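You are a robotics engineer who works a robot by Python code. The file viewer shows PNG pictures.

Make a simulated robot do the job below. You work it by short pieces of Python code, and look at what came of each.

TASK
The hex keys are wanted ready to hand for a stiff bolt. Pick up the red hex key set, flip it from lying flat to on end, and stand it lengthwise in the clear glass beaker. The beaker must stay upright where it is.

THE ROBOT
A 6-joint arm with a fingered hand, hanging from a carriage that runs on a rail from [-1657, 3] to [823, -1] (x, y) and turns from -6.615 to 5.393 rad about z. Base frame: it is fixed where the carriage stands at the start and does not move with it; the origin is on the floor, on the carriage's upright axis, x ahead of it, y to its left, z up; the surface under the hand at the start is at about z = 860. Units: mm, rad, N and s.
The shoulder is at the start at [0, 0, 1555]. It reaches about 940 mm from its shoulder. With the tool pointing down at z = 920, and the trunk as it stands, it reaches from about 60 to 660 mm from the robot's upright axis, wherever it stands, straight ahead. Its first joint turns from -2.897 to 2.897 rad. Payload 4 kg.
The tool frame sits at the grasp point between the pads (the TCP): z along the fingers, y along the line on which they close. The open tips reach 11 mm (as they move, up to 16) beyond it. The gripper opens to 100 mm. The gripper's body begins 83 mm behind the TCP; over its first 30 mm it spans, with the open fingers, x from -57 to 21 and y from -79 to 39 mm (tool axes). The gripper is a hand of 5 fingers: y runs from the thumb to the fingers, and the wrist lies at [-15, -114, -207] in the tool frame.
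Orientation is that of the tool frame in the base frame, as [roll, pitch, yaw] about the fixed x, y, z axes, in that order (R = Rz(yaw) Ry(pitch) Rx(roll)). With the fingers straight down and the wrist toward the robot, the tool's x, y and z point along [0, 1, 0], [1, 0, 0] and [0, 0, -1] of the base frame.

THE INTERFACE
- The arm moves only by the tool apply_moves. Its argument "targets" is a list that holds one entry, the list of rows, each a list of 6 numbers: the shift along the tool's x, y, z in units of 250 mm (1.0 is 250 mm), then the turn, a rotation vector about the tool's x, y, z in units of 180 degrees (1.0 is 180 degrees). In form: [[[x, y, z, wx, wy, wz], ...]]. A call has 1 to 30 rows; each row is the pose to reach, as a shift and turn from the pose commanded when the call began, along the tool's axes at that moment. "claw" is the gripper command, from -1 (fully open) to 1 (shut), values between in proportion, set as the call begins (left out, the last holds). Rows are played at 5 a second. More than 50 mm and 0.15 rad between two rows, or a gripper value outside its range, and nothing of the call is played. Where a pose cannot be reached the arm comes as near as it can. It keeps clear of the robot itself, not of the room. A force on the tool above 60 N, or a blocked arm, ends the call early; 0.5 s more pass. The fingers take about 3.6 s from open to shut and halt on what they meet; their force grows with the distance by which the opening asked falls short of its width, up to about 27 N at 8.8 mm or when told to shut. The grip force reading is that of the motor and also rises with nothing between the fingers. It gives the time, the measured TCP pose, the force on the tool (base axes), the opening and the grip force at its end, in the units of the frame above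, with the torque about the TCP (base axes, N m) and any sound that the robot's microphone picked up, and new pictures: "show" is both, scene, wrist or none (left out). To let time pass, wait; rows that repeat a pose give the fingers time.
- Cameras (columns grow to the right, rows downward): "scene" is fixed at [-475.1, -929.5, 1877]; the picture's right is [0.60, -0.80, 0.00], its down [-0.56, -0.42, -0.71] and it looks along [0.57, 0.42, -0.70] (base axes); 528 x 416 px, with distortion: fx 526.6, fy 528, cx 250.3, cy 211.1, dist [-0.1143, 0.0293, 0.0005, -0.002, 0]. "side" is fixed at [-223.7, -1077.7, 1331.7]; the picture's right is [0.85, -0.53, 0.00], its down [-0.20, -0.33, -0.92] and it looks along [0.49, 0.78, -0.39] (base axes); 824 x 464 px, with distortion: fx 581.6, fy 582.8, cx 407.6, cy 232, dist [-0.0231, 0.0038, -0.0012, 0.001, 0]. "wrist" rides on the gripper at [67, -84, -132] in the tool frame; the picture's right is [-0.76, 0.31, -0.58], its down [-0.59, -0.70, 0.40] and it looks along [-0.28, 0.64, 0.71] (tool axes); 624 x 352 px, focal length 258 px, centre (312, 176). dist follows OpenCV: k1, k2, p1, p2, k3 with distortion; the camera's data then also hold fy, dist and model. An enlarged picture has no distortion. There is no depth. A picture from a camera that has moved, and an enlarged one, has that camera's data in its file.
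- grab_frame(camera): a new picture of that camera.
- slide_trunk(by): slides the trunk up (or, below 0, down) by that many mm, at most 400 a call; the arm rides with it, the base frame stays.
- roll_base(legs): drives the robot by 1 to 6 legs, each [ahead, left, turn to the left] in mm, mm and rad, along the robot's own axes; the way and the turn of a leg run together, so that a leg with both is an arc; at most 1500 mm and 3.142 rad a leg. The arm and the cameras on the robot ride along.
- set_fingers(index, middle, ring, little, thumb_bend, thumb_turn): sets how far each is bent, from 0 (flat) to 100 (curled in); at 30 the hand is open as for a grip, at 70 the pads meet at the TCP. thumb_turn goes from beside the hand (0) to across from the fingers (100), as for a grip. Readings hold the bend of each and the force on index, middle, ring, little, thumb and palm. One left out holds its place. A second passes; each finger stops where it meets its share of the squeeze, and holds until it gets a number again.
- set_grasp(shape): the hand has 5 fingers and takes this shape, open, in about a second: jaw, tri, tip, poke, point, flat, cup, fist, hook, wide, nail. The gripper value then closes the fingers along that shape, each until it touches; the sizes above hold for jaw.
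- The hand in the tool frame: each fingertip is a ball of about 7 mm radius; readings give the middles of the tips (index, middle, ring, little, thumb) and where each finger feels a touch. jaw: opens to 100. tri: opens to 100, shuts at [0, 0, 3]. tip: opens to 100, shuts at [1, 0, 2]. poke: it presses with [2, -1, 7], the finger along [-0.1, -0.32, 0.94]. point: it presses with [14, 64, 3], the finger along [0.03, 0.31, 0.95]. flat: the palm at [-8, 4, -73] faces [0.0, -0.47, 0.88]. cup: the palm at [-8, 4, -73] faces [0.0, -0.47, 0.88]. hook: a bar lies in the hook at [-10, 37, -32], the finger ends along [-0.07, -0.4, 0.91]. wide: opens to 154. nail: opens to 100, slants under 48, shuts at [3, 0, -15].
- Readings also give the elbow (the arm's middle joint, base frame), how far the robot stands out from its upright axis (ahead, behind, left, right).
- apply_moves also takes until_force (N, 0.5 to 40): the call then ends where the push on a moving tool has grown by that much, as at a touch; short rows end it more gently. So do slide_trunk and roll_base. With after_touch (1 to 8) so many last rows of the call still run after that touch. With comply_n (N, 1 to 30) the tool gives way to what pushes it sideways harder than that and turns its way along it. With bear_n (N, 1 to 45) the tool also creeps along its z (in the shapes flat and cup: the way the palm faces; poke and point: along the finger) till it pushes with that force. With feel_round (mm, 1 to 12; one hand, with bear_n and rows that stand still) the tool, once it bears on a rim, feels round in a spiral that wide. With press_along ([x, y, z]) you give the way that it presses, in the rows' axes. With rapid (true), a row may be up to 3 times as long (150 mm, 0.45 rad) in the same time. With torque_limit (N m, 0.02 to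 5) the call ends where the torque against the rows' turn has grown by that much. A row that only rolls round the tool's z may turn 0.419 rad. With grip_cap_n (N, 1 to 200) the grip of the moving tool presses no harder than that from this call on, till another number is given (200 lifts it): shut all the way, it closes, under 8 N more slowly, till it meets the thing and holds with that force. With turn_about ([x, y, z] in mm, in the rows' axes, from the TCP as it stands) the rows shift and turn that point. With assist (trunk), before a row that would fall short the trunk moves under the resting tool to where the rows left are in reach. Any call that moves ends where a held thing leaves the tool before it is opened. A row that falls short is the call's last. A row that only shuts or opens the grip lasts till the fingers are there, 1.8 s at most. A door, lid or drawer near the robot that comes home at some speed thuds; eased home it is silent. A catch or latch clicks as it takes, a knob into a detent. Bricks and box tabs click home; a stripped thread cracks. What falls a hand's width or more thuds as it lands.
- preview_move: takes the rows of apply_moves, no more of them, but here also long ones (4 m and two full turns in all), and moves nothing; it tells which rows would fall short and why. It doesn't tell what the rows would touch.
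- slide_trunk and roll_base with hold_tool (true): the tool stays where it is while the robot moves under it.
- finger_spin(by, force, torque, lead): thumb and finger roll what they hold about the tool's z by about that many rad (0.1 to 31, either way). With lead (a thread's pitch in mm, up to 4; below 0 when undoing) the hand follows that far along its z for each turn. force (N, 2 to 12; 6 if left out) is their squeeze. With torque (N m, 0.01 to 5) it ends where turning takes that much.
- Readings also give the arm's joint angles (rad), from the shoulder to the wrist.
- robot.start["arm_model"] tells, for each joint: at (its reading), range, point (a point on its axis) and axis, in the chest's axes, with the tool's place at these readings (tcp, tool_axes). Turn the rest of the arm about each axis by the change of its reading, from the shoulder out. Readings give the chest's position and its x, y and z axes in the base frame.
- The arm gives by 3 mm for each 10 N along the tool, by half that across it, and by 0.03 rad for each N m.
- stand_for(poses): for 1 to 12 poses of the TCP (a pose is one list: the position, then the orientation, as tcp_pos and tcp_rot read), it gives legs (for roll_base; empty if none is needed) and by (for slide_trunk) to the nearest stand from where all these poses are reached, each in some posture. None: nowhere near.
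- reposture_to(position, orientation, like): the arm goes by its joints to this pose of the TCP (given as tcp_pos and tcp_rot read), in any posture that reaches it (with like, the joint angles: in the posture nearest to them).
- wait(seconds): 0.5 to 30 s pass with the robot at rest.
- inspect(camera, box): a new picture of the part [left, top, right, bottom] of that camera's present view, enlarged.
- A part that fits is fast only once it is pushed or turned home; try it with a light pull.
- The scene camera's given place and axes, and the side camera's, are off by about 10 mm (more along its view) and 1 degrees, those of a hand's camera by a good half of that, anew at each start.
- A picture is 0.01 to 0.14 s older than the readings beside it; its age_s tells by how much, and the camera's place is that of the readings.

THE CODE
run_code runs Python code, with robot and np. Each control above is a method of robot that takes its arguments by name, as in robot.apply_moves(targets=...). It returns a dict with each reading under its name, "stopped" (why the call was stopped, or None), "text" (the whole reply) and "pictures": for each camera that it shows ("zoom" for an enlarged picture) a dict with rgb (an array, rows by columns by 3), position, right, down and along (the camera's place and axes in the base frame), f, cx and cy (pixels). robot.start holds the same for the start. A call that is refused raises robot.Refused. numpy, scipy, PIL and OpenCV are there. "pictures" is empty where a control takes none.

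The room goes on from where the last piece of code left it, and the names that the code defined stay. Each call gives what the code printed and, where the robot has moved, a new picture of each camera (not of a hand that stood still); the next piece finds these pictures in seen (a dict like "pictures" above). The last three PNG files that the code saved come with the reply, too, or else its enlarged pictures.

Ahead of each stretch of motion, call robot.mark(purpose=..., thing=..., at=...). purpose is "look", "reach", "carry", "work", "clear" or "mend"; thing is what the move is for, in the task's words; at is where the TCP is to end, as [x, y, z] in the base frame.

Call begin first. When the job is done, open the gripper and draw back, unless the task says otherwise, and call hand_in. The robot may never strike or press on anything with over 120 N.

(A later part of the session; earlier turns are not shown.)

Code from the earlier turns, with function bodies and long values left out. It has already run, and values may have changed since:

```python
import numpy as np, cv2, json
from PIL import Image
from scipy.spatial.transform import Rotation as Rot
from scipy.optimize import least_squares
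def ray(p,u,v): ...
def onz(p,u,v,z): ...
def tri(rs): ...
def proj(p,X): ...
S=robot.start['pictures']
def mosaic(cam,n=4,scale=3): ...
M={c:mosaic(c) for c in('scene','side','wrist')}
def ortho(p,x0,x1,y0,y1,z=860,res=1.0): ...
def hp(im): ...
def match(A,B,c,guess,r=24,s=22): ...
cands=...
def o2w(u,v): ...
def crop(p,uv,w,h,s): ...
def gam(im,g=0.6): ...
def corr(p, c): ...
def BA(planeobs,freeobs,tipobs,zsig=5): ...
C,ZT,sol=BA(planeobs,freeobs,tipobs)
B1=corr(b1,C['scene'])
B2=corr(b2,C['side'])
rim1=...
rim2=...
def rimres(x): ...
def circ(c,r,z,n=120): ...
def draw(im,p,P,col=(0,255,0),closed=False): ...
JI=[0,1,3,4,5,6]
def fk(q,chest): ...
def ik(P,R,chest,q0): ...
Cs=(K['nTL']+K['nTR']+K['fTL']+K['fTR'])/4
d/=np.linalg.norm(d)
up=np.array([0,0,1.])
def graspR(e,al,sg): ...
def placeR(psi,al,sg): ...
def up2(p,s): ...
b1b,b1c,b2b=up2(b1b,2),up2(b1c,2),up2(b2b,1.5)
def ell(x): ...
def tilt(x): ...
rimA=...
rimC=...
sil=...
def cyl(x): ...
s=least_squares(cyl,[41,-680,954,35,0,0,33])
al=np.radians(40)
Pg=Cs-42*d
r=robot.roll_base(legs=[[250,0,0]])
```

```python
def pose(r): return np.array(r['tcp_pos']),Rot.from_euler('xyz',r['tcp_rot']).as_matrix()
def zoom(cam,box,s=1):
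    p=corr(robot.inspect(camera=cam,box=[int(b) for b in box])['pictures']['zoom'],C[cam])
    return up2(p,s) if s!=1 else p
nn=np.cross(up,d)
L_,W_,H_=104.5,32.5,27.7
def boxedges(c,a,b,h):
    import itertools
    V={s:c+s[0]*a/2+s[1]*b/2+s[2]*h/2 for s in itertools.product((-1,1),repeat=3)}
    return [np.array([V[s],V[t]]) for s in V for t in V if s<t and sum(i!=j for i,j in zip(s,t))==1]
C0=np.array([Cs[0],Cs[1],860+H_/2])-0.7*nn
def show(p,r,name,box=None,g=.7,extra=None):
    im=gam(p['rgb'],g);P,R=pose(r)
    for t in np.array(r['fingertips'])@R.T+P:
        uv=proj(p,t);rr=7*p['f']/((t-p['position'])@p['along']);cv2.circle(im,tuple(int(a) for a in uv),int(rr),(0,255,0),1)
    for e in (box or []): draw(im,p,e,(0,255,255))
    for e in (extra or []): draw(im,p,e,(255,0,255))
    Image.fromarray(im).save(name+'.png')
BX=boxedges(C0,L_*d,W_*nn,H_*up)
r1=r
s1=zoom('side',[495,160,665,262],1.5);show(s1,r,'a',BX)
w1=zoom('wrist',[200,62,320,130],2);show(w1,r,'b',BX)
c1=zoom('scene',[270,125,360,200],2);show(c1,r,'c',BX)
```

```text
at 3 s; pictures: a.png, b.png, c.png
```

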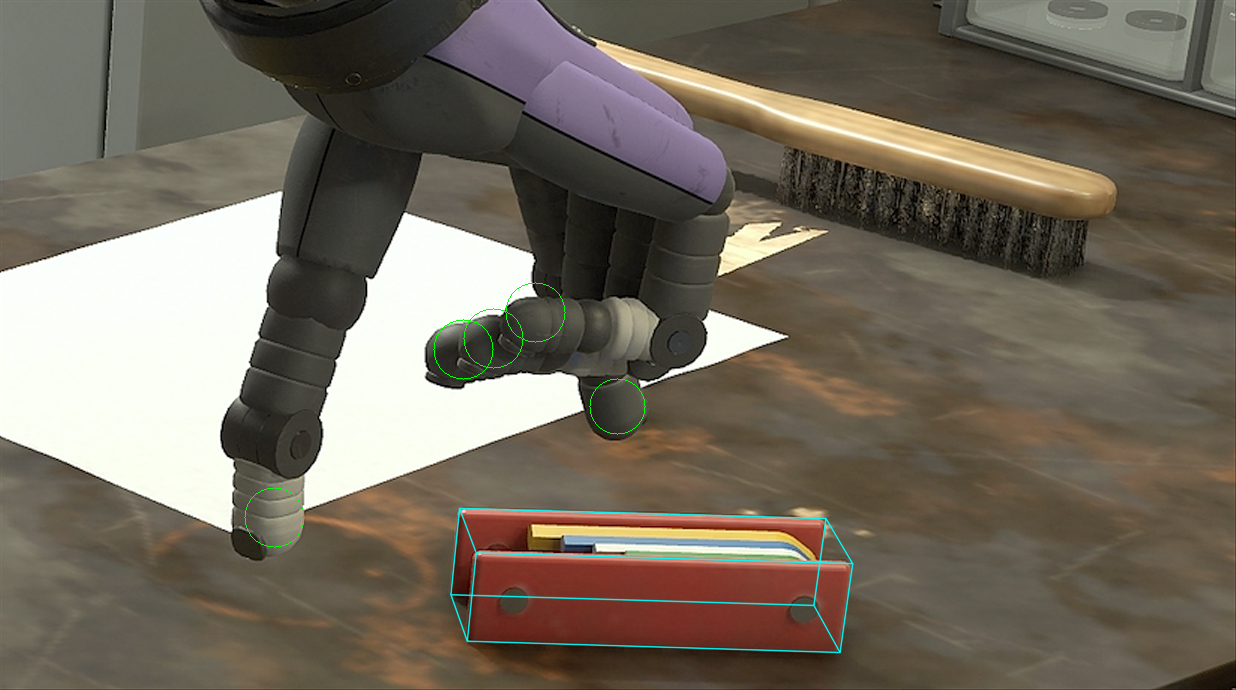

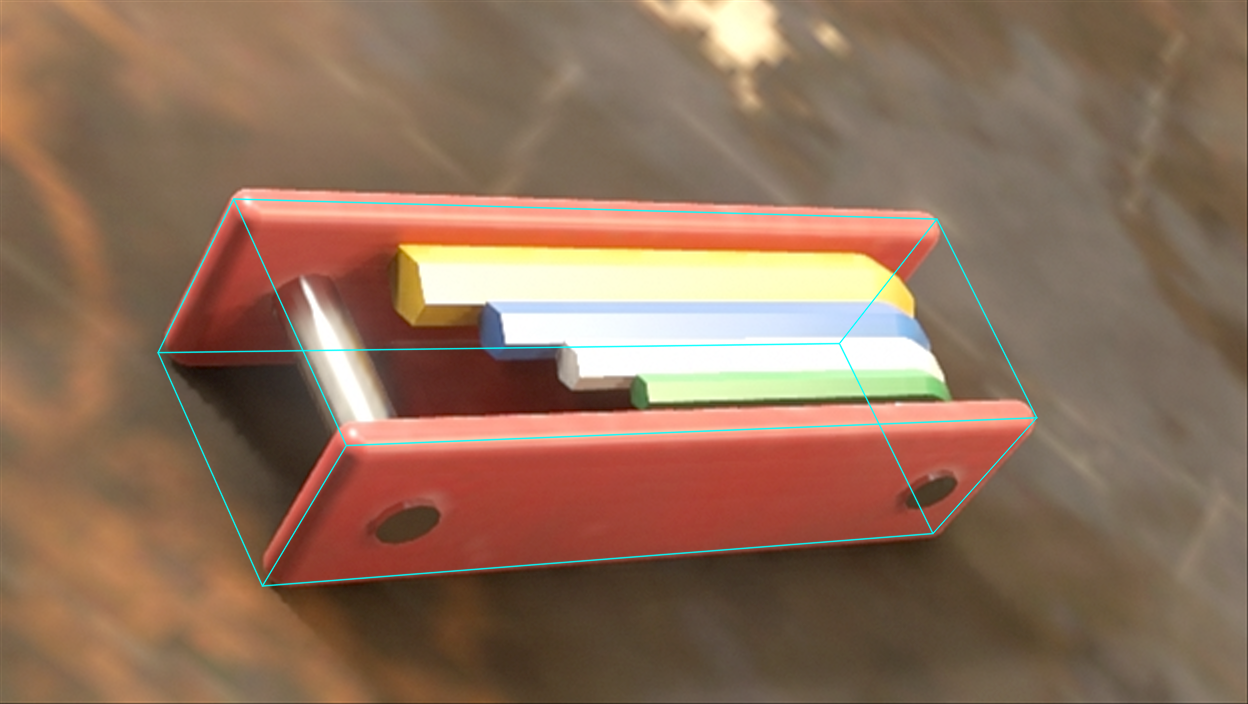

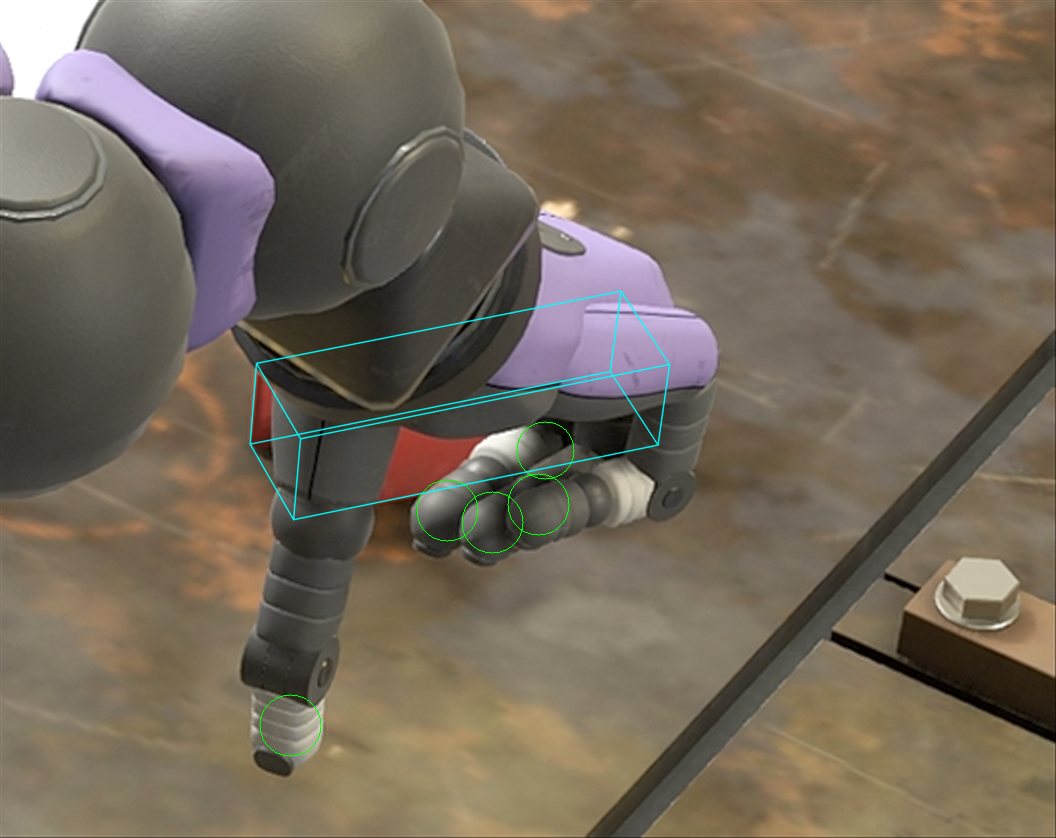

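```python
P,R=pose(r1)
for nme,a,b in(('littlePIP',(680,342),(672,497)),('thumbIP',(300,445),(326,670)),('thumbnail',(247,543),(273,762))):
    X,e=tri([ray(s1,*a),ray(c1,*b)]);print(nme,(X-P)@R,e)
Ss={k:corr(seen[k],C[k]) for k in seen}
print('press knob',tri([ray(Ss['side'],296,147),ray(Ss['scene'],121,158)]),'column',tri([ray(Ss['side'],342,171),ray(Ss['scene'],150,157)]))
def rows(P,R,poses):
    return [[*((R.T@(p-P))/250).tolist(),*(Rot.from_matrix(R.T@Rr).as_rotvec()/np.pi).tolist()] for p,Rr in poses]
def slerp(Ra,Rb,t): return Ra@Rot.from_rotvec(t*Rot.from_matrix(Ra.T@Rb).as_rotvec()).as_matrix()
def ease(n,k=3):
    v=np.minimum(1,np.minimum(np.arange(1,n+1),np.arange(n,0,-1))/(k+1));return np.cumsum(v)/v.sum()
al=np.radians(40);Rg=graspR(d,al,1)
C0=np.array([Cs[0],Cs[1],860+H_/2])-0.2*nn
pin=C0-(L_/2-10)*d;pin[2]=876.5
Pg=pin-Rg@np.array([0.7,0,6.])
Pa=Pg+np.array([0,0,110])-8*d
path=[(P+(Pa-P)*t,slerp(R,Rg,t)) for t in ease(21)]
q=np.array(r1['joint angles'])[JI];ch=np.array(r1['chest position'])
for p_,R_ in path:
    q,err=ik(p_,R_,ch,q);J=fk(q,ch)[2];print(q,round(err,3),J[2],J[3])
print(robot.preview_move(targets=[rows(P,R,path)])['text'])
ch2=ch-[0,0,80]
qg,err=ik(Pg,Rg,ch2,q);print(qg,err,fk(qg,ch2)[2])
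for psi in(0,15,30,45,60,75,90):
    q1,e1=ik(np.array([41,-680,962.]),placeR(np.radians(psi),al,1),ch2,[1.8,.4,1,0,-.4,-1.1]);print(psi,q1,round(e1,3),fk(q1,ch2)[2][2:5].ravel())
```

```text
littlePIP [-52.72  11.23 -43.13] [np.float64(0.05955618883627278), np.float64(0.05955618883626734)]
thumbIP [ -8.23 -59.05 -18.26] [np.float64(0.3725004371619908), np.float64(0.37250043716226316)]
thumbnail [ -1.65 -67.16   6.83] [np.float64(0.10052537641019597), np.float64(0.10052537641022896)]
press knob (array([ 122.04, -130.06, 1087.89]), [np.float64(0.4477031335720496), np.float64(0.4477031335719158)]) column (array([ 209.57, -127.89, 1030.85]), [np.float64(2.223929339957104), np.float64(2.2239293399571842)])
[ 1.59  0.5   0.99 -1.45 -0.91 -0.13] 0.0 [ 244.27 -209.51 1247.17] [ 240.02 -455.05 1188.37]
[ 1.59  0.46  1.04 -1.44 -0.89 -0.08] 0.0 [ 243.89 -199.1  1240.35] [ 238.94 -445.63 1185.88]
[ 1.59  0.41  1.11 -1.41 -0.86 -0.01] 0.0 [ 243.74 -182.73 1230.57] [ 238.09 -430.48 1182.05]
[ 1.59  0.34  1.21 -1.36 -0.82  0.07] 0.0 [ 244.25 -159.61 1218.59] [ 238.56 -408.58 1176.76]
[ 1.59  0.27  1.3  -1.29 -0.79  0.15] 0.0 [ 245.51 -135.23 1208.06] [ 241.07 -385.03 1171.34]
[ 1.58  0.2   1.39 -1.21 -0.76  0.21] 0.0 [ 247.27 -109.88 1199.2 ] [ 245.8  -360.2  1165.93]
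[ 1.56  0.13  1.47 -1.11 -0.74  0.27] 0.0 [ 249.18  -83.94 1192.2 ] [ 252.91 -334.46 1160.68]
[ 1.52  0.06  1.54 -0.99 -0.71  0.32] 0.0 [ 250.68  -57.93 1187.14] [ 262.48 -308.22 1155.79]
[ 1.48 -0.01  1.6  -0.86 -0.69  0.37] 0.0 [ 251.04  -32.61 1184.03] [ 274.51 -281.92 1151.46]
[ 1.41 -0.08  1.66 -0.7  -0.67  0.41] 0.0 [ 249.44   -9.03 1182.68] [ 288.91 -256.   1147.84]
[ 1.33 -0.13  1.7  -0.53 -0.64  0.46] 0.0 [ 245.18   11.42 1182.74] [ 305.49 -230.87 1144.99]
[ 1.22 -0.18  1.73 -0.34 -0.62  0.51] 0.0 [ 238.13   27.06 1183.65] [ 324.01 -206.88 1142.86]
[ 1.09 -0.21  1.76 -0.13 -0.6   0.57] 0.0 [ 229.18   36.29 1184.78] [ 344.25 -184.25 1141.28]
[ 0.95 -0.23  1.77  0.1  -0.58  0.64] 0.0 [ 220.54   38.22 1185.51] [ 366.04 -163.1  1140.04]
[ 0.79 -0.23  1.76  0.32 -0.58  0.7 ] 0.0 [ 215.31   33.51 1185.48] [ 389.29 -143.54 1139.01]
[ 0.65 -0.21  1.74  0.55 -0.59  0.77] 0.0 [ 216.18   24.39 1184.7 ] [ 413.92 -125.63 1138.22]
[ 0.52 -0.17  1.71  0.76 -0.6   0.83] 0.0 [ 224.28   13.82 1183.56] [ 439.84 -109.53 1137.85]
[ 0.41 -0.13  1.67  0.95 -0.62  0.89] 0.0 [ 239.07    4.15 1182.69] [ 466.83  -95.4  1138.14]
[ 0.35 -0.08  1.63  1.07 -0.63  0.93] 0.0 [ 253.63   -1.79 1182.61] [ 487.57  -86.2  1138.88]
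[ 0.31 -0.05  1.6   1.15 -0.64  0.96] 0.0 [ 264.57   -5.05 1182.97] [ 501.55  -80.75 1139.63]
[ 0.29 -0.04  1.59  1.19 -0.65  0.98] 0.0 [ 270.33   -6.48 1183.29] [ 508.56  -78.23 1140.09]
every row is in reach
fingertips at the last pose, as now bent (base frame): [[532.0, -378.0, 991.0], [549.0, -308.0, 1009.0], [538.0, -293.0, 1007.0], [528.0, -286.0, 1006.0], [600.0, -288.0, 988.0]]
[ 0.31 -0.01  1.45  1.1  -0.6   1.1 ] 4.2121668167834016e-13 [[ 248.      0.3  1578.4 ]
 [ 248.      0.3  1475.6 ]
 [ 278.7    -9.61 1103.96]
 [ 509.76  -83.75 1034.06]
 [ 521.76 -160.79 1029.46]
 [ 525.71 -216.    986.64]]
0 [ 1.59  0.75  0.54  0.69 -0.33 -0.89] 0.0 [ 243.79 -279.41 1228.82  240.45 -508.78 1123.23  189.8  -565.83 1106.49]
15 [ 1.69  0.54  0.93  0.39 -0.45 -1.06] 0.0 [ 221.94 -220.41 1175.99  193.37 -463.46 1113.68  155.18 -531.21 1106.49]
30 [ 1.83  0.46  1.06  0.01 -0.49 -1.1 ] 0.0 [ 196.95 -192.23 1160.19  133.63 -431.55 1110.34  112.78 -506.73 1106.48]
45 [ 1.98  0.49  1.02 -0.39 -0.48 -1.13] 0.0 [ 165.41 -189.84 1165.46   67.25 -416.12 1111.31   65.49 -494.06 1106.48]
60 [ 2.1   0.62  0.78 -0.73 -0.42 -1.23] 0.0 [ 123.01 -211.44 1195.07    1.14 -418.1  1116.25   16.53 -494.05 1106.48]
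75 [ 2.18  0.92  0.18 -0.92 -0.29 -1.55] 0.033 [  67.25 -261.2  1280.39  -49.31 -430.01 1133.13  -22.41 -500.06 1111.46]
90 [ 2.2   0.96  0.15 -1.06 -0.39 -1.66] 0.162 [  55.28 -261.77 1293.01  -66.75 -427.87 1147.12  -32.02 -495.7  1129.96]
at 3 s; pictures: scene, wrist, side
```

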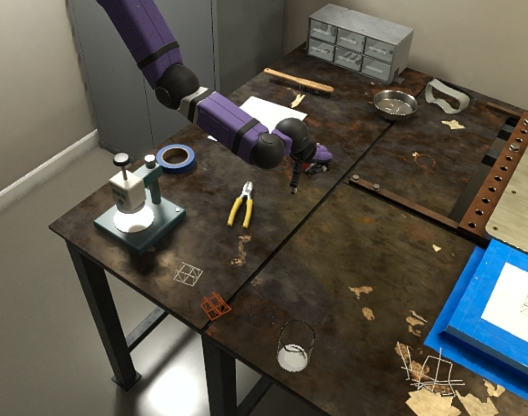

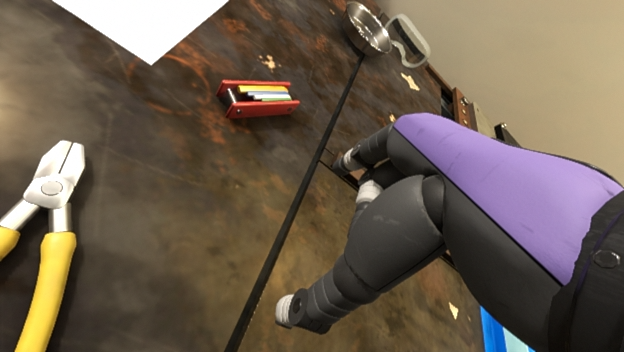

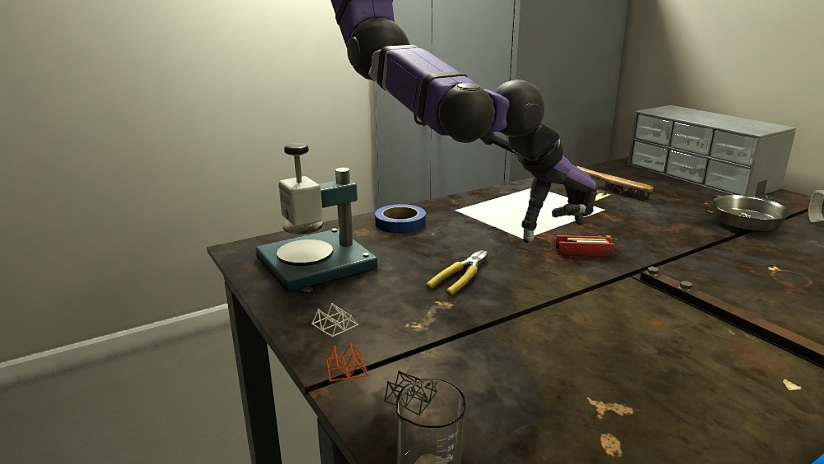

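```python
al=np.radians(45);Rg=graspR(d,al,1)
pin=C0-(L_/2-10)*d;pin[2]=876.5
Pg=pin-Rg@np.array([0.7,0,6.])
Pa=Pg+np.array([0,0,32])-6*d
def bez(ps,t):
    ps=[np.array(p,float) for p in ps]
    while len(ps)>1: ps=[a+(b-a)*t for a,b in zip(ps,ps[1:])]
    return ps[0]
ctrl=[P,[Pa[0]-15,Pa[1],985],Pa]
path=[(bez(ctrl,t),slerp(R,Rg,t)) for t in ease(21)]
q=np.array(r1['joint angles'])[JI]
for p_,R_ in path:
    q,err=ik(p_,R_,ch,q);assert err<1e-3
print(q)
for psi in(15,30,45):
    q1,e1=ik(np.array([41,-680,962.]),placeR(np.radians(psi),al,1),ch,[1.8,.4,1,0,-.4,-1.1]);print(psi,q1,round(e1,3))
pv=robot.preview_move(targets=[rows(P,R,path)])['text'];print(pv)
assert 'every row is in reach' in pv
robot.mark(purpose='reach',thing='red hex key set',at=[float(a) for a in Pg])
r=robot.apply_moves(targets=[rows(P,R,path)],claw=-0.1);print(r['text']);r2=r
print(Pa,Rot.from_matrix(Rg).as_euler('xyz'))
BX=boxedges(C0,L_*d,W_*nn,H_*up)
def around(cam,X,w,h,s,base=None):
    b=corr(robot.grab_frame(camera=cam)['pictures'][cam],C[cam]);u,v=proj(b,X);H,W=b['rgb'].shape[:2]
    u=np.clip(u,w/2,W-w/2);v=np.clip(v,h/2,H-h/2)
    return zoom(cam,[u-w/2,v-h/2,u+w/2,v+h/2],s)
s2=around('side',pin+[0,0,20],130,73,1.5);show(s2,r,'a',BX)
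w2=around('wrist',pin+[0,0,10],260,146,2);show(w2,r,'b',BX)
c2=around('scene',pin+[0,0,20],80,63,2);show(c2,r,'c',BX)
```

```text
[ 0.31 -0.02  1.24  0.97 -0.43  1.38]
15 [ 1.73  0.73  0.36  0.28 -0.14 -0.87] 0.0
30 [ 1.86  0.6   0.6  -0.05 -0.23 -1.05] 0.0
45 [ 1.99  0.68  0.45 -0.37 -0.19 -1.22] 0.0
every row is in reach
fingertips at the last pose, as now bent (base frame): [[534.0, -379.0, 913.0], [549.0, -308.0, 928.0], [539.0, -293.0, 924.0], [528.0, -286.0, 923.0], [602.0, -289.0, 910.0]]
time_s: 7.5
tcp_pos: [565.8, -332.9, 913.6]
tcp_rot: [-3.139, -0.787, -0.634]
wrist_force: [0.7, -0.5, -0.5]
ft_torque: [-0.02, -0.04, -0.03]
finger_gap: 52.7
finger_force: 0.2
shape: tip
bend: [48.0, 91.0, 94.0, 96.0, 47.0, 100.0]
finger forces: [0.0, 0.1, 0.0, 0.0, 0.0, 0.0]
fingertips: [[1.0, 34.3, 3.9], [-9.9, -11.6, -31.9], [-24.0, -17.6, -40.8], [-33.6, -16.4, -48.6], [-0.7, -36.0, 2.3]]
joint angles: [0.304, -0.026, 0.0, 1.251, 0.972, -0.428, 1.379]
elbow: [277.8, -6.4, 1182.0]
joints allow a turn about the tool's z of: [1.396, -4.538]
trunk travel left (down, up): [-508.0, 92.0]
robot x, y, heading: [248.6, -2.5, -0.0]
stands out: [353.0, 94.0, 94.0, 374.0]
chest position: [247.8, 0.8, 1555.0]
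chest axes: [[1.0, -0.0019, -0.0001], [0.0019, 1.0, -0.0001], [0.0001, 0.0001, 1.0]]
[ 565.27 -334.63  912.25] [ 3.14 -0.79 -0.63]
at 7 s; pictures: scene, wrist, side, a.png, b.png, c.png
```

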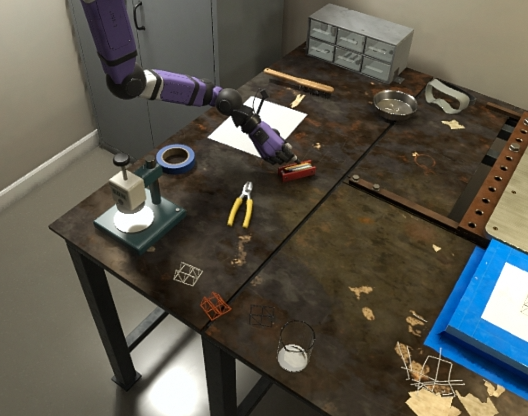

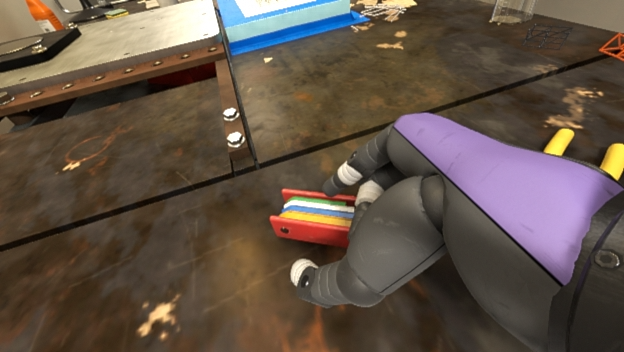

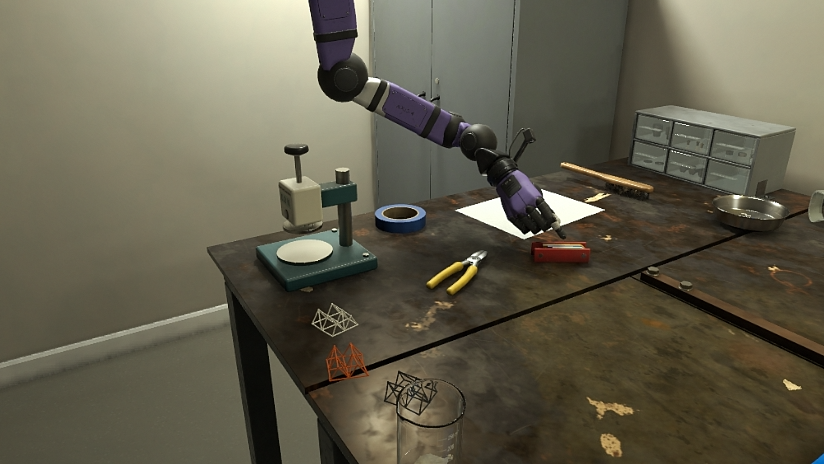

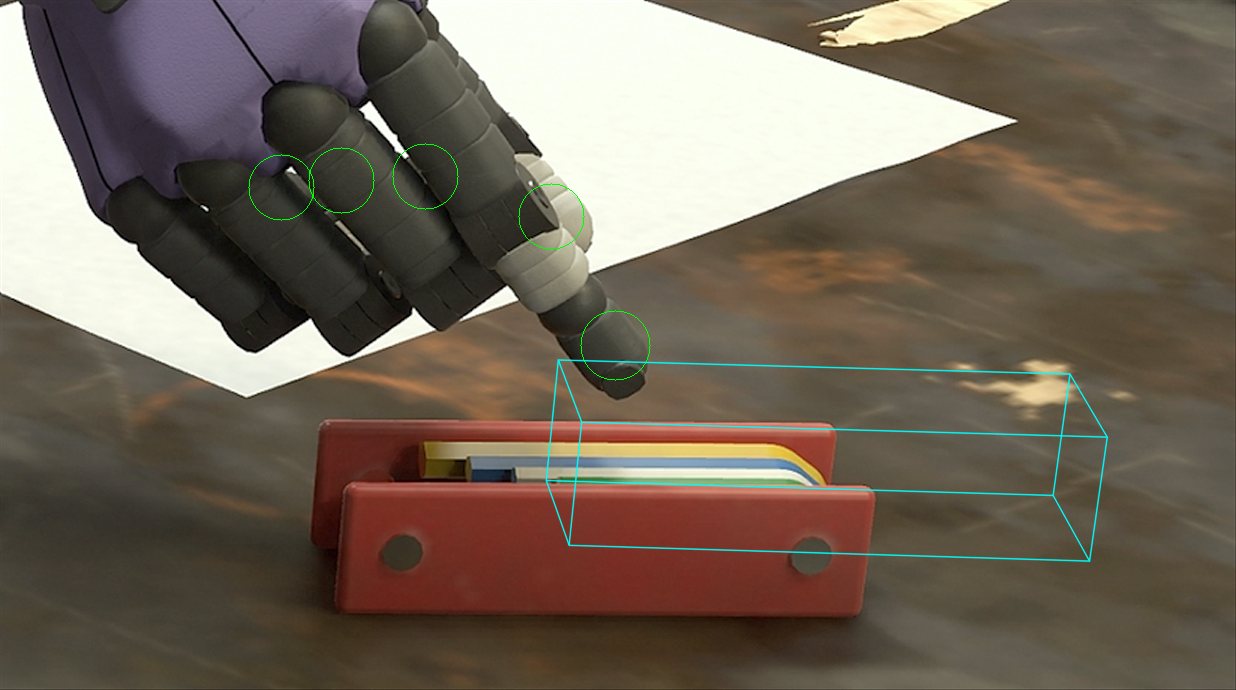

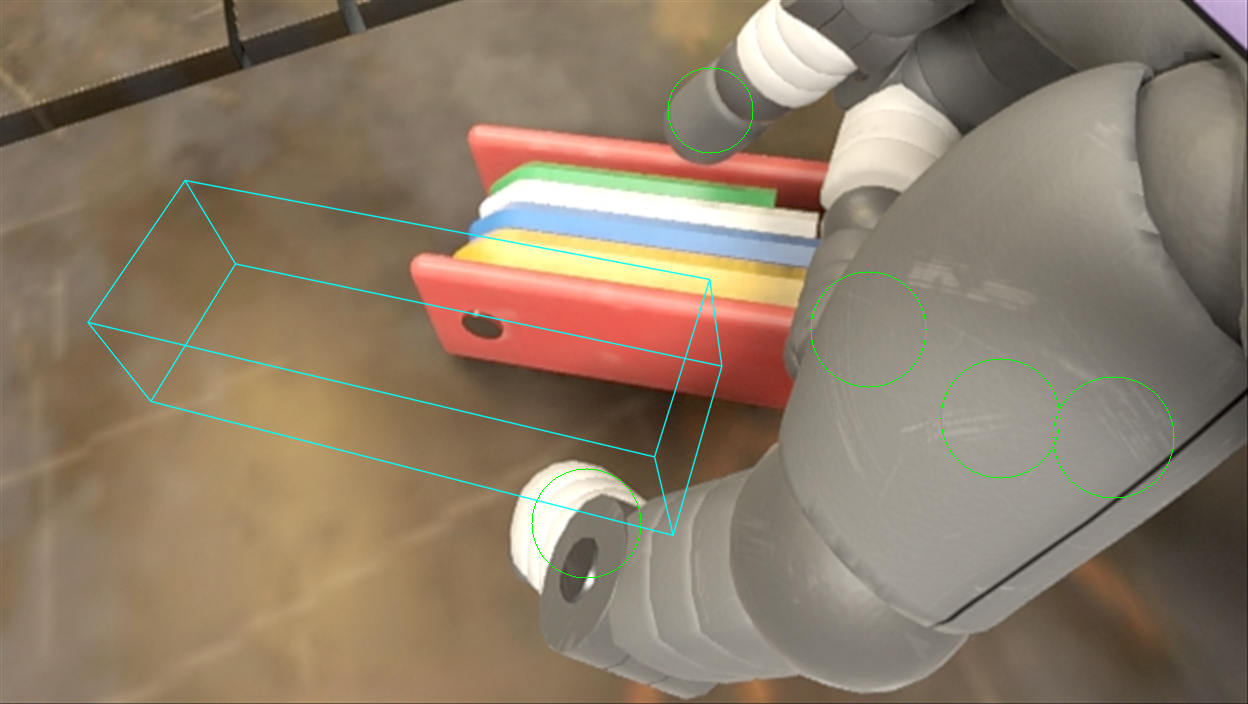

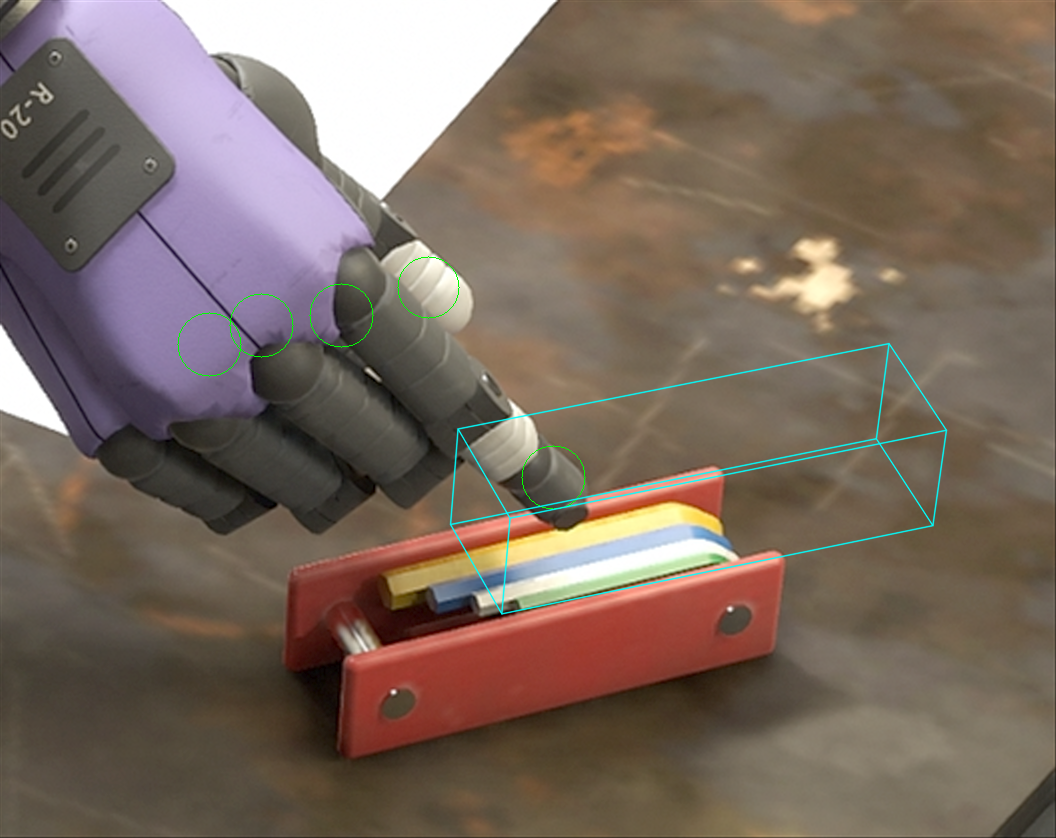

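```python
def setpts(c,a,n,h,L=None,W=None,H=None):
    L=L or L_;W=W or W_;H=H or H_
    o={}
    for nm,sn in(('n',-1),('f',1)):
        for tb,sh in(('T',1),('B',-1)):
            for lr,sl in(('L',-1),('R',1)):
                o[nm+tb+lr]=c+sl*a*(L/2-.5)+sn*n*(W/2-.5)+sh*h*(H/2-.5)
        for lr,sl in(('L',-1),('R',1)): o[nm+'riv'+lr]=c+sl*a*40.6+sn*n*(W/2+.8)
    return o
ob=[(s2,'nrivL',(402,552)),(s2,'nrivR',(811,555)),(s2,'nTL',(345,485)),(s2,'nTR',(873,489)),(s2,'nBL',(336,610)),(s2,'nBR',(860,613)),(s2,'fTL',(321,422)),(s2,'fTR',(834,425)),(s2,'fBL',(311,545)),
(c2,'nrivL',(398,704)),(c2,'nrivR',(735,619)),(c2,'nTL',(347,660)),(c2,'nTR',(783,555)),(c2,'nBL',(342,756)),(c2,'nBR',(774,650)),(c2,'fTL',(291,570)),(c2,'fTR',(719,467)),(c2,'fBL',(285,665)),
(w2,'frivR',(482,325)),(w2,'fTR',(412,264)),(w2,'nTR',(471,127)),(w2,'fBR',(448,350))]
def f(x):
    a=np.array([np.cos(x[2]),np.sin(x[2]),0]);o=setpts(np.array([x[0],x[1],x[3]]),a,np.cross(up,a),up,*x[4:7])
    return np.concatenate([proj(p,o[k])-uv for p,k,uv in ob])
s=least_squares(f,[550,-360,-.6,874,104.5,32.5,27.7]);print(s.x,np.degrees(s.x[2]),s.fun.reshape(-1,2).T)
C1=np.array([s.x[0],s.x[1],s.x[3]]);d1=np.array([np.cos(s.x[2]),np.sin(s.x[2]),0]);n1=np.cross(up,d1);L_,W_,H_=s.x[4:7]
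for k in('scene','side'):
    a=cv2.absdiff(cv2.GaussianBlur(seen[k]['rgb'],(3,3),0),cv2.GaussianBlur(S[k]['rgb'],(3,3),0))
    Image.fromarray(np.clip(a.astype(int)*4,0,255).astype(np.uint8)).resize((int(a.shape[1]*1.5),int(a.shape[0]*1.5))).save('d_'+k+'.png')
print('index nail',(tri([ray(s2,625,387),ray(c2,570,517)])[0]-pose(r2)[0])@pose(r2)[1])
```

```text
[ 549.91 -358.99   -0.58  871.64  105.5    33.95   28.53] -33.03713233913348 [[ 2.24  2.22  4.91  5.22  3.4   2.58  1.49  2.43  1.51 -3.5  -3.45 -0.84
  -0.56 -2.1  -3.23 -4.41 -1.26 -3.83  6.85  2.    2.86  1.39]
 [ 2.78  2.36  4.15  3.28  3.58  4.05  0.81  0.66 -0.46 -4.59 -4.37  0.15
  -3.69 -0.64 -3.77 -2.33 -5.01 -2.3  -2.11  0.82 -0.96 -2.59]]
index nail [-2.15 41.63  8.85]
at 7 s; pictures: d_scene.png, d_side.png
```

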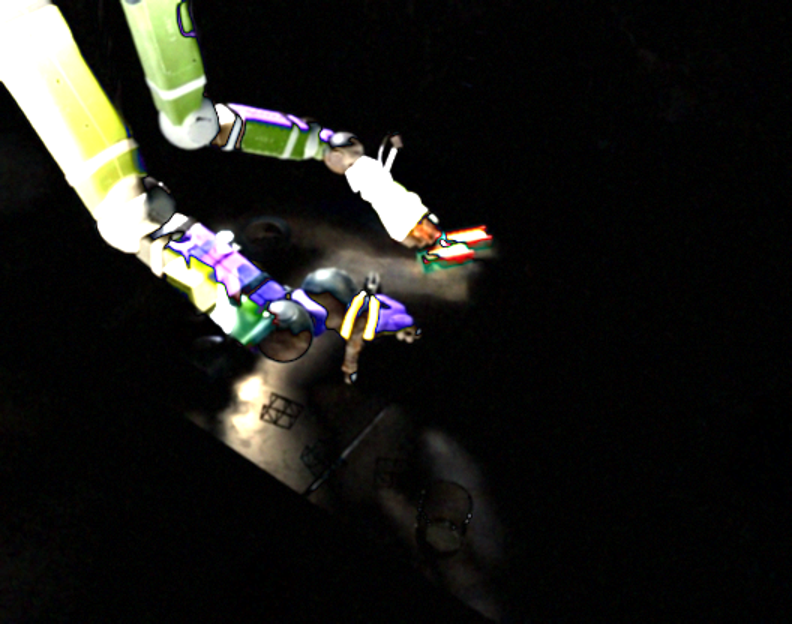

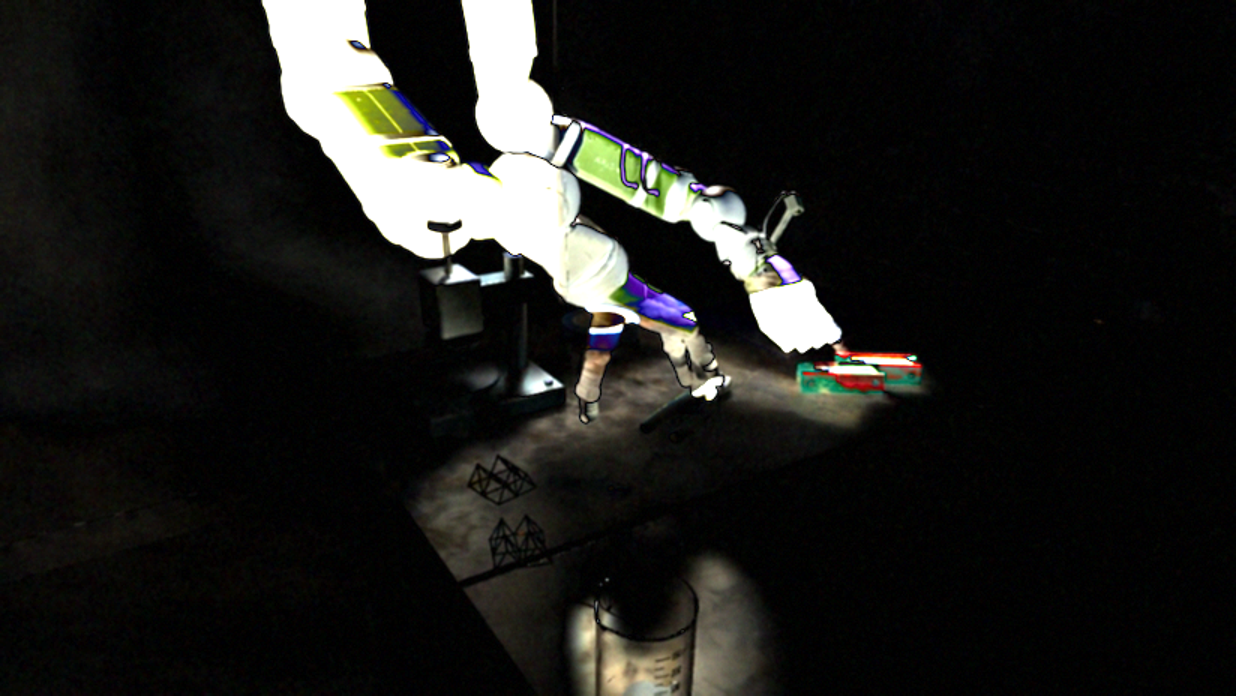

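```python
def uncorr(p,c):
    B2=np.array([p['right'],p['down'],p['along']],float).T;B=B2@Rot.from_rotvec(c[3:6]).as_matrix().T
    q=dict(p);q['position']=p['position']-B@c[:3];q['right'],q['down'],q['along']=B.T;return q
MW2=mosaic('wrist')
W1raw=up2(uncorr(Ss['wrist'],C['wrist']),3)
views={'scene':('scene',M['scene']),'side':('side',M['side']),'w0':('wrist',M['wrist']),'w1':('wrist',W1raw),'w2':('wrist',MW2)}
O={k:ortho(corr(p,C[c]),-100,1100,-1000,50) for k,(c,p) in views.items()}
Image.fromarray(O['w2']).save('o_w2.png');Image.fromarray(O['w1']).save('o_w1.png')
Hh={k:hp(O[k]) for k in O}
extra=[(700,500),(640,460),(760,500),(600,520),(560,420),(660,600),(600,600),(540,620),(460,640),(820,500),(860,400),(815,395),(300,620),(340,680),(260,760),(480,500),(800,620),(820,700)]
PO=[]
seeds=[onz(corr(M['scene'],C['scene']),*proj(M['scene'],o2w(*c)),860) for c in cands]+[o2w(*c) for c in extra]
for X in seeds:
    c=(int(round(X[0]+100)),int(round(50-X[1])));X=o2w(*c)
    o=[('scene',proj(corr(M['scene'],C['scene']),X))];t=''
    for k in('side','w0','w1','w2'):
        a=match(Hh['scene'],Hh[k],c,(0,0),r=20,s=14)
        if a and a[2]>0.75:
            cam,p=views[k];o.append((k,proj(corr(p,C[cam]),o2w(*a[:2]))));t+=f' {k} {a[0]-c[0]:.1f},{a[1]-c[1]:.1f}'
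    if len(o)>1: PO.append((X,o));print(X[:2],t)
```

```text
[ 190. -427.]  side -0.1,0.1 w0 0.3,-0.6 w2 6.5,-5.1
[ 256. -398.]  side -0.1,0.1 w0 0.2,-0.2 w2 5.7,-3.7
[ 165. -505.]  side -0.2,0.4 w2 7.0,-6.0
[ 287. -712.]  side -0.0,0.1 w0 -1.5,1.0 w2 6.9,-9.3
[ 240. -754.]  side -0.0,-0.2 w0 0.2,-0.8 w2 7.3,-10.1
[ 280. -853.]  w0 -0.1,-0.2 w2 6.1,-12.8
[ 500. -611.]  side -0.2,0.2 w2 4.2,-6.9
[ 409. -531.]  side -0.2,0.2 w2 5.1,-5.7
[ 522. -806.]  side 0.1,0.1 w1 0.5,0.3 w2 3.5,-10.2
[ 850. -608.]  side 0.1,0.3 w0 0.2,-0.1 w2 1.8,-5.7
[ 793. -672.]  side 0.2,0.2 w0 0.5,-0.1 w2 1.7,-6.9
[ 872. -385.]  side -0.1,0.3 w1 1.4,-0.4
[ 714. -271.]  side -0.2,0.2 w1 1.4,-0.6
[ 801. -260.]  side -0.1,0.2
[ 527. -351.]  side 0.0,-0.1 w0 -0.3,-0.3 w1 1.5,-1.0
[ 554. -253.]  side 0.2,-0.4 w1 1.0,-0.3
[ 827. -225.]  side -0.4,-0.6
[807. -16.]  side 0.1,0.0
[ 876. -155.]  side -0.1,-0.1
[925. -94.]  side 0.2,0.2
[  89. -237.]  side -0.2,-0.7
[1049. -340.]  side 0.3,-0.4
[ 453. -669.]  side -0.1,0.2 w1 0.7,-0.6 w2 4.7,-8.0
[ 537. -596.]  side -0.1,0.2
[ 917. -550.]  side 0.1,0.2 w0 0.1,-0.2 w1 1.7,-0.7
[ 483. -444.]  side 0.1,-0.7 w0 -0.1,-0.4 w1 1.2,-0.6
[ 315. -531.]  side -0.2,0.0 w0 -0.0,-0.6 w2 5.9,-6.1
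[ 719. -337.]  w0 -0.9,0.4 w1 1.6,-0.8
[ 808. -573.]  side 0.1,0.2 w0 0.0,-0.3 w2 2.2,-5.4
[ 414. -438.]  side -0.2,0.0 w0 -0.0,-0.4 w1 1.0,-0.9
[ 670. -450.]  side -0.1,-0.6 w0 -0.3,-0.2 w1 1.3,-0.7 w2 3.7,-4.5
[ 571. -690.]  side -0.1,0.3 w2 3.3,-7.2
[ 344. -668.]  side -0.1,0.1 w2 6.1,-8.2
[ 394. -767.]  side 0.0,-0.0 w2 5.9,-10.4
[ 768. -426.]  side 0.1,0.0 w0 -0.4,-0.1 w1 1.6,-0.7 w2 3.4,-3.7
[ 966. -663.]  w0 0.6,0.0
[ 828. -751.]  w2 0.8,-8.5
[ 128. -392.]  side 0.1,-0.5 w0 -0.2,0.1
[ 600. -450.]  side 0.2,-0.9 w0 -0.1,-0.4 w1 1.4,-0.4 w2 4.6,-4.7
[ 540. -410.]  side 0.0,-0.1 w0 -0.1,-0.2 w1 1.4,-0.8
[ 660. -450.]  side 0.1,-0.5 w0 -0.2,-0.3 w1 1.4,-0.8 w2 3.9,-4.5
[ 500. -470.]  side 0.7,1.2 w0 -0.2,0.0 w1 0.7,-0.1 w2 5.0,-4.9
[ 460. -370.]  side 0.1,-0.1 w0 -0.2,-0.4 w1 1.4,-1.2
[ 560. -550.]  side 0.2,-0.0 w0 0.1,-0.7
[ 500. -550.]  side -0.0,0.2 w2 4.5,-5.9
[ 440. -570.]  side -0.2,0.1 w2 4.8,-6.2
[ 360. -590.]  side -0.2,0.2 w2 5.7,-6.8
[ 720. -450.]  side -0.1,-2.2 w0 -0.3,-0.4 w1 1.6,-0.6 w2 3.5,-5.0
[ 760. -350.]  side 0.1,0.2 w1 1.4,-0.7
[ 715. -345.]  w0 -0.6,-0.0 w1 1.6,-0.7
[ 200. -570.]  side -0.1,0.1 w2 7.2,-6.9
[ 240. -630.]  side -0.1,0.0 w2 7.1,-7.9
[ 160. -710.]  w2 8.4,-9.6
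[ 380. -450.]  side -0.3,-0.2 w0 -0.3,-0.4 w1 1.0,-0.9
[ 700. -570.]  side 0.1,0.1 w0 0.1,-0.4 w2 3.2,-5.7
[ 720. -650.]  side 0.2,0.2 w2 2.6,-6.8
at 7 s; pictures: o_w2.png, o_w1.png
```

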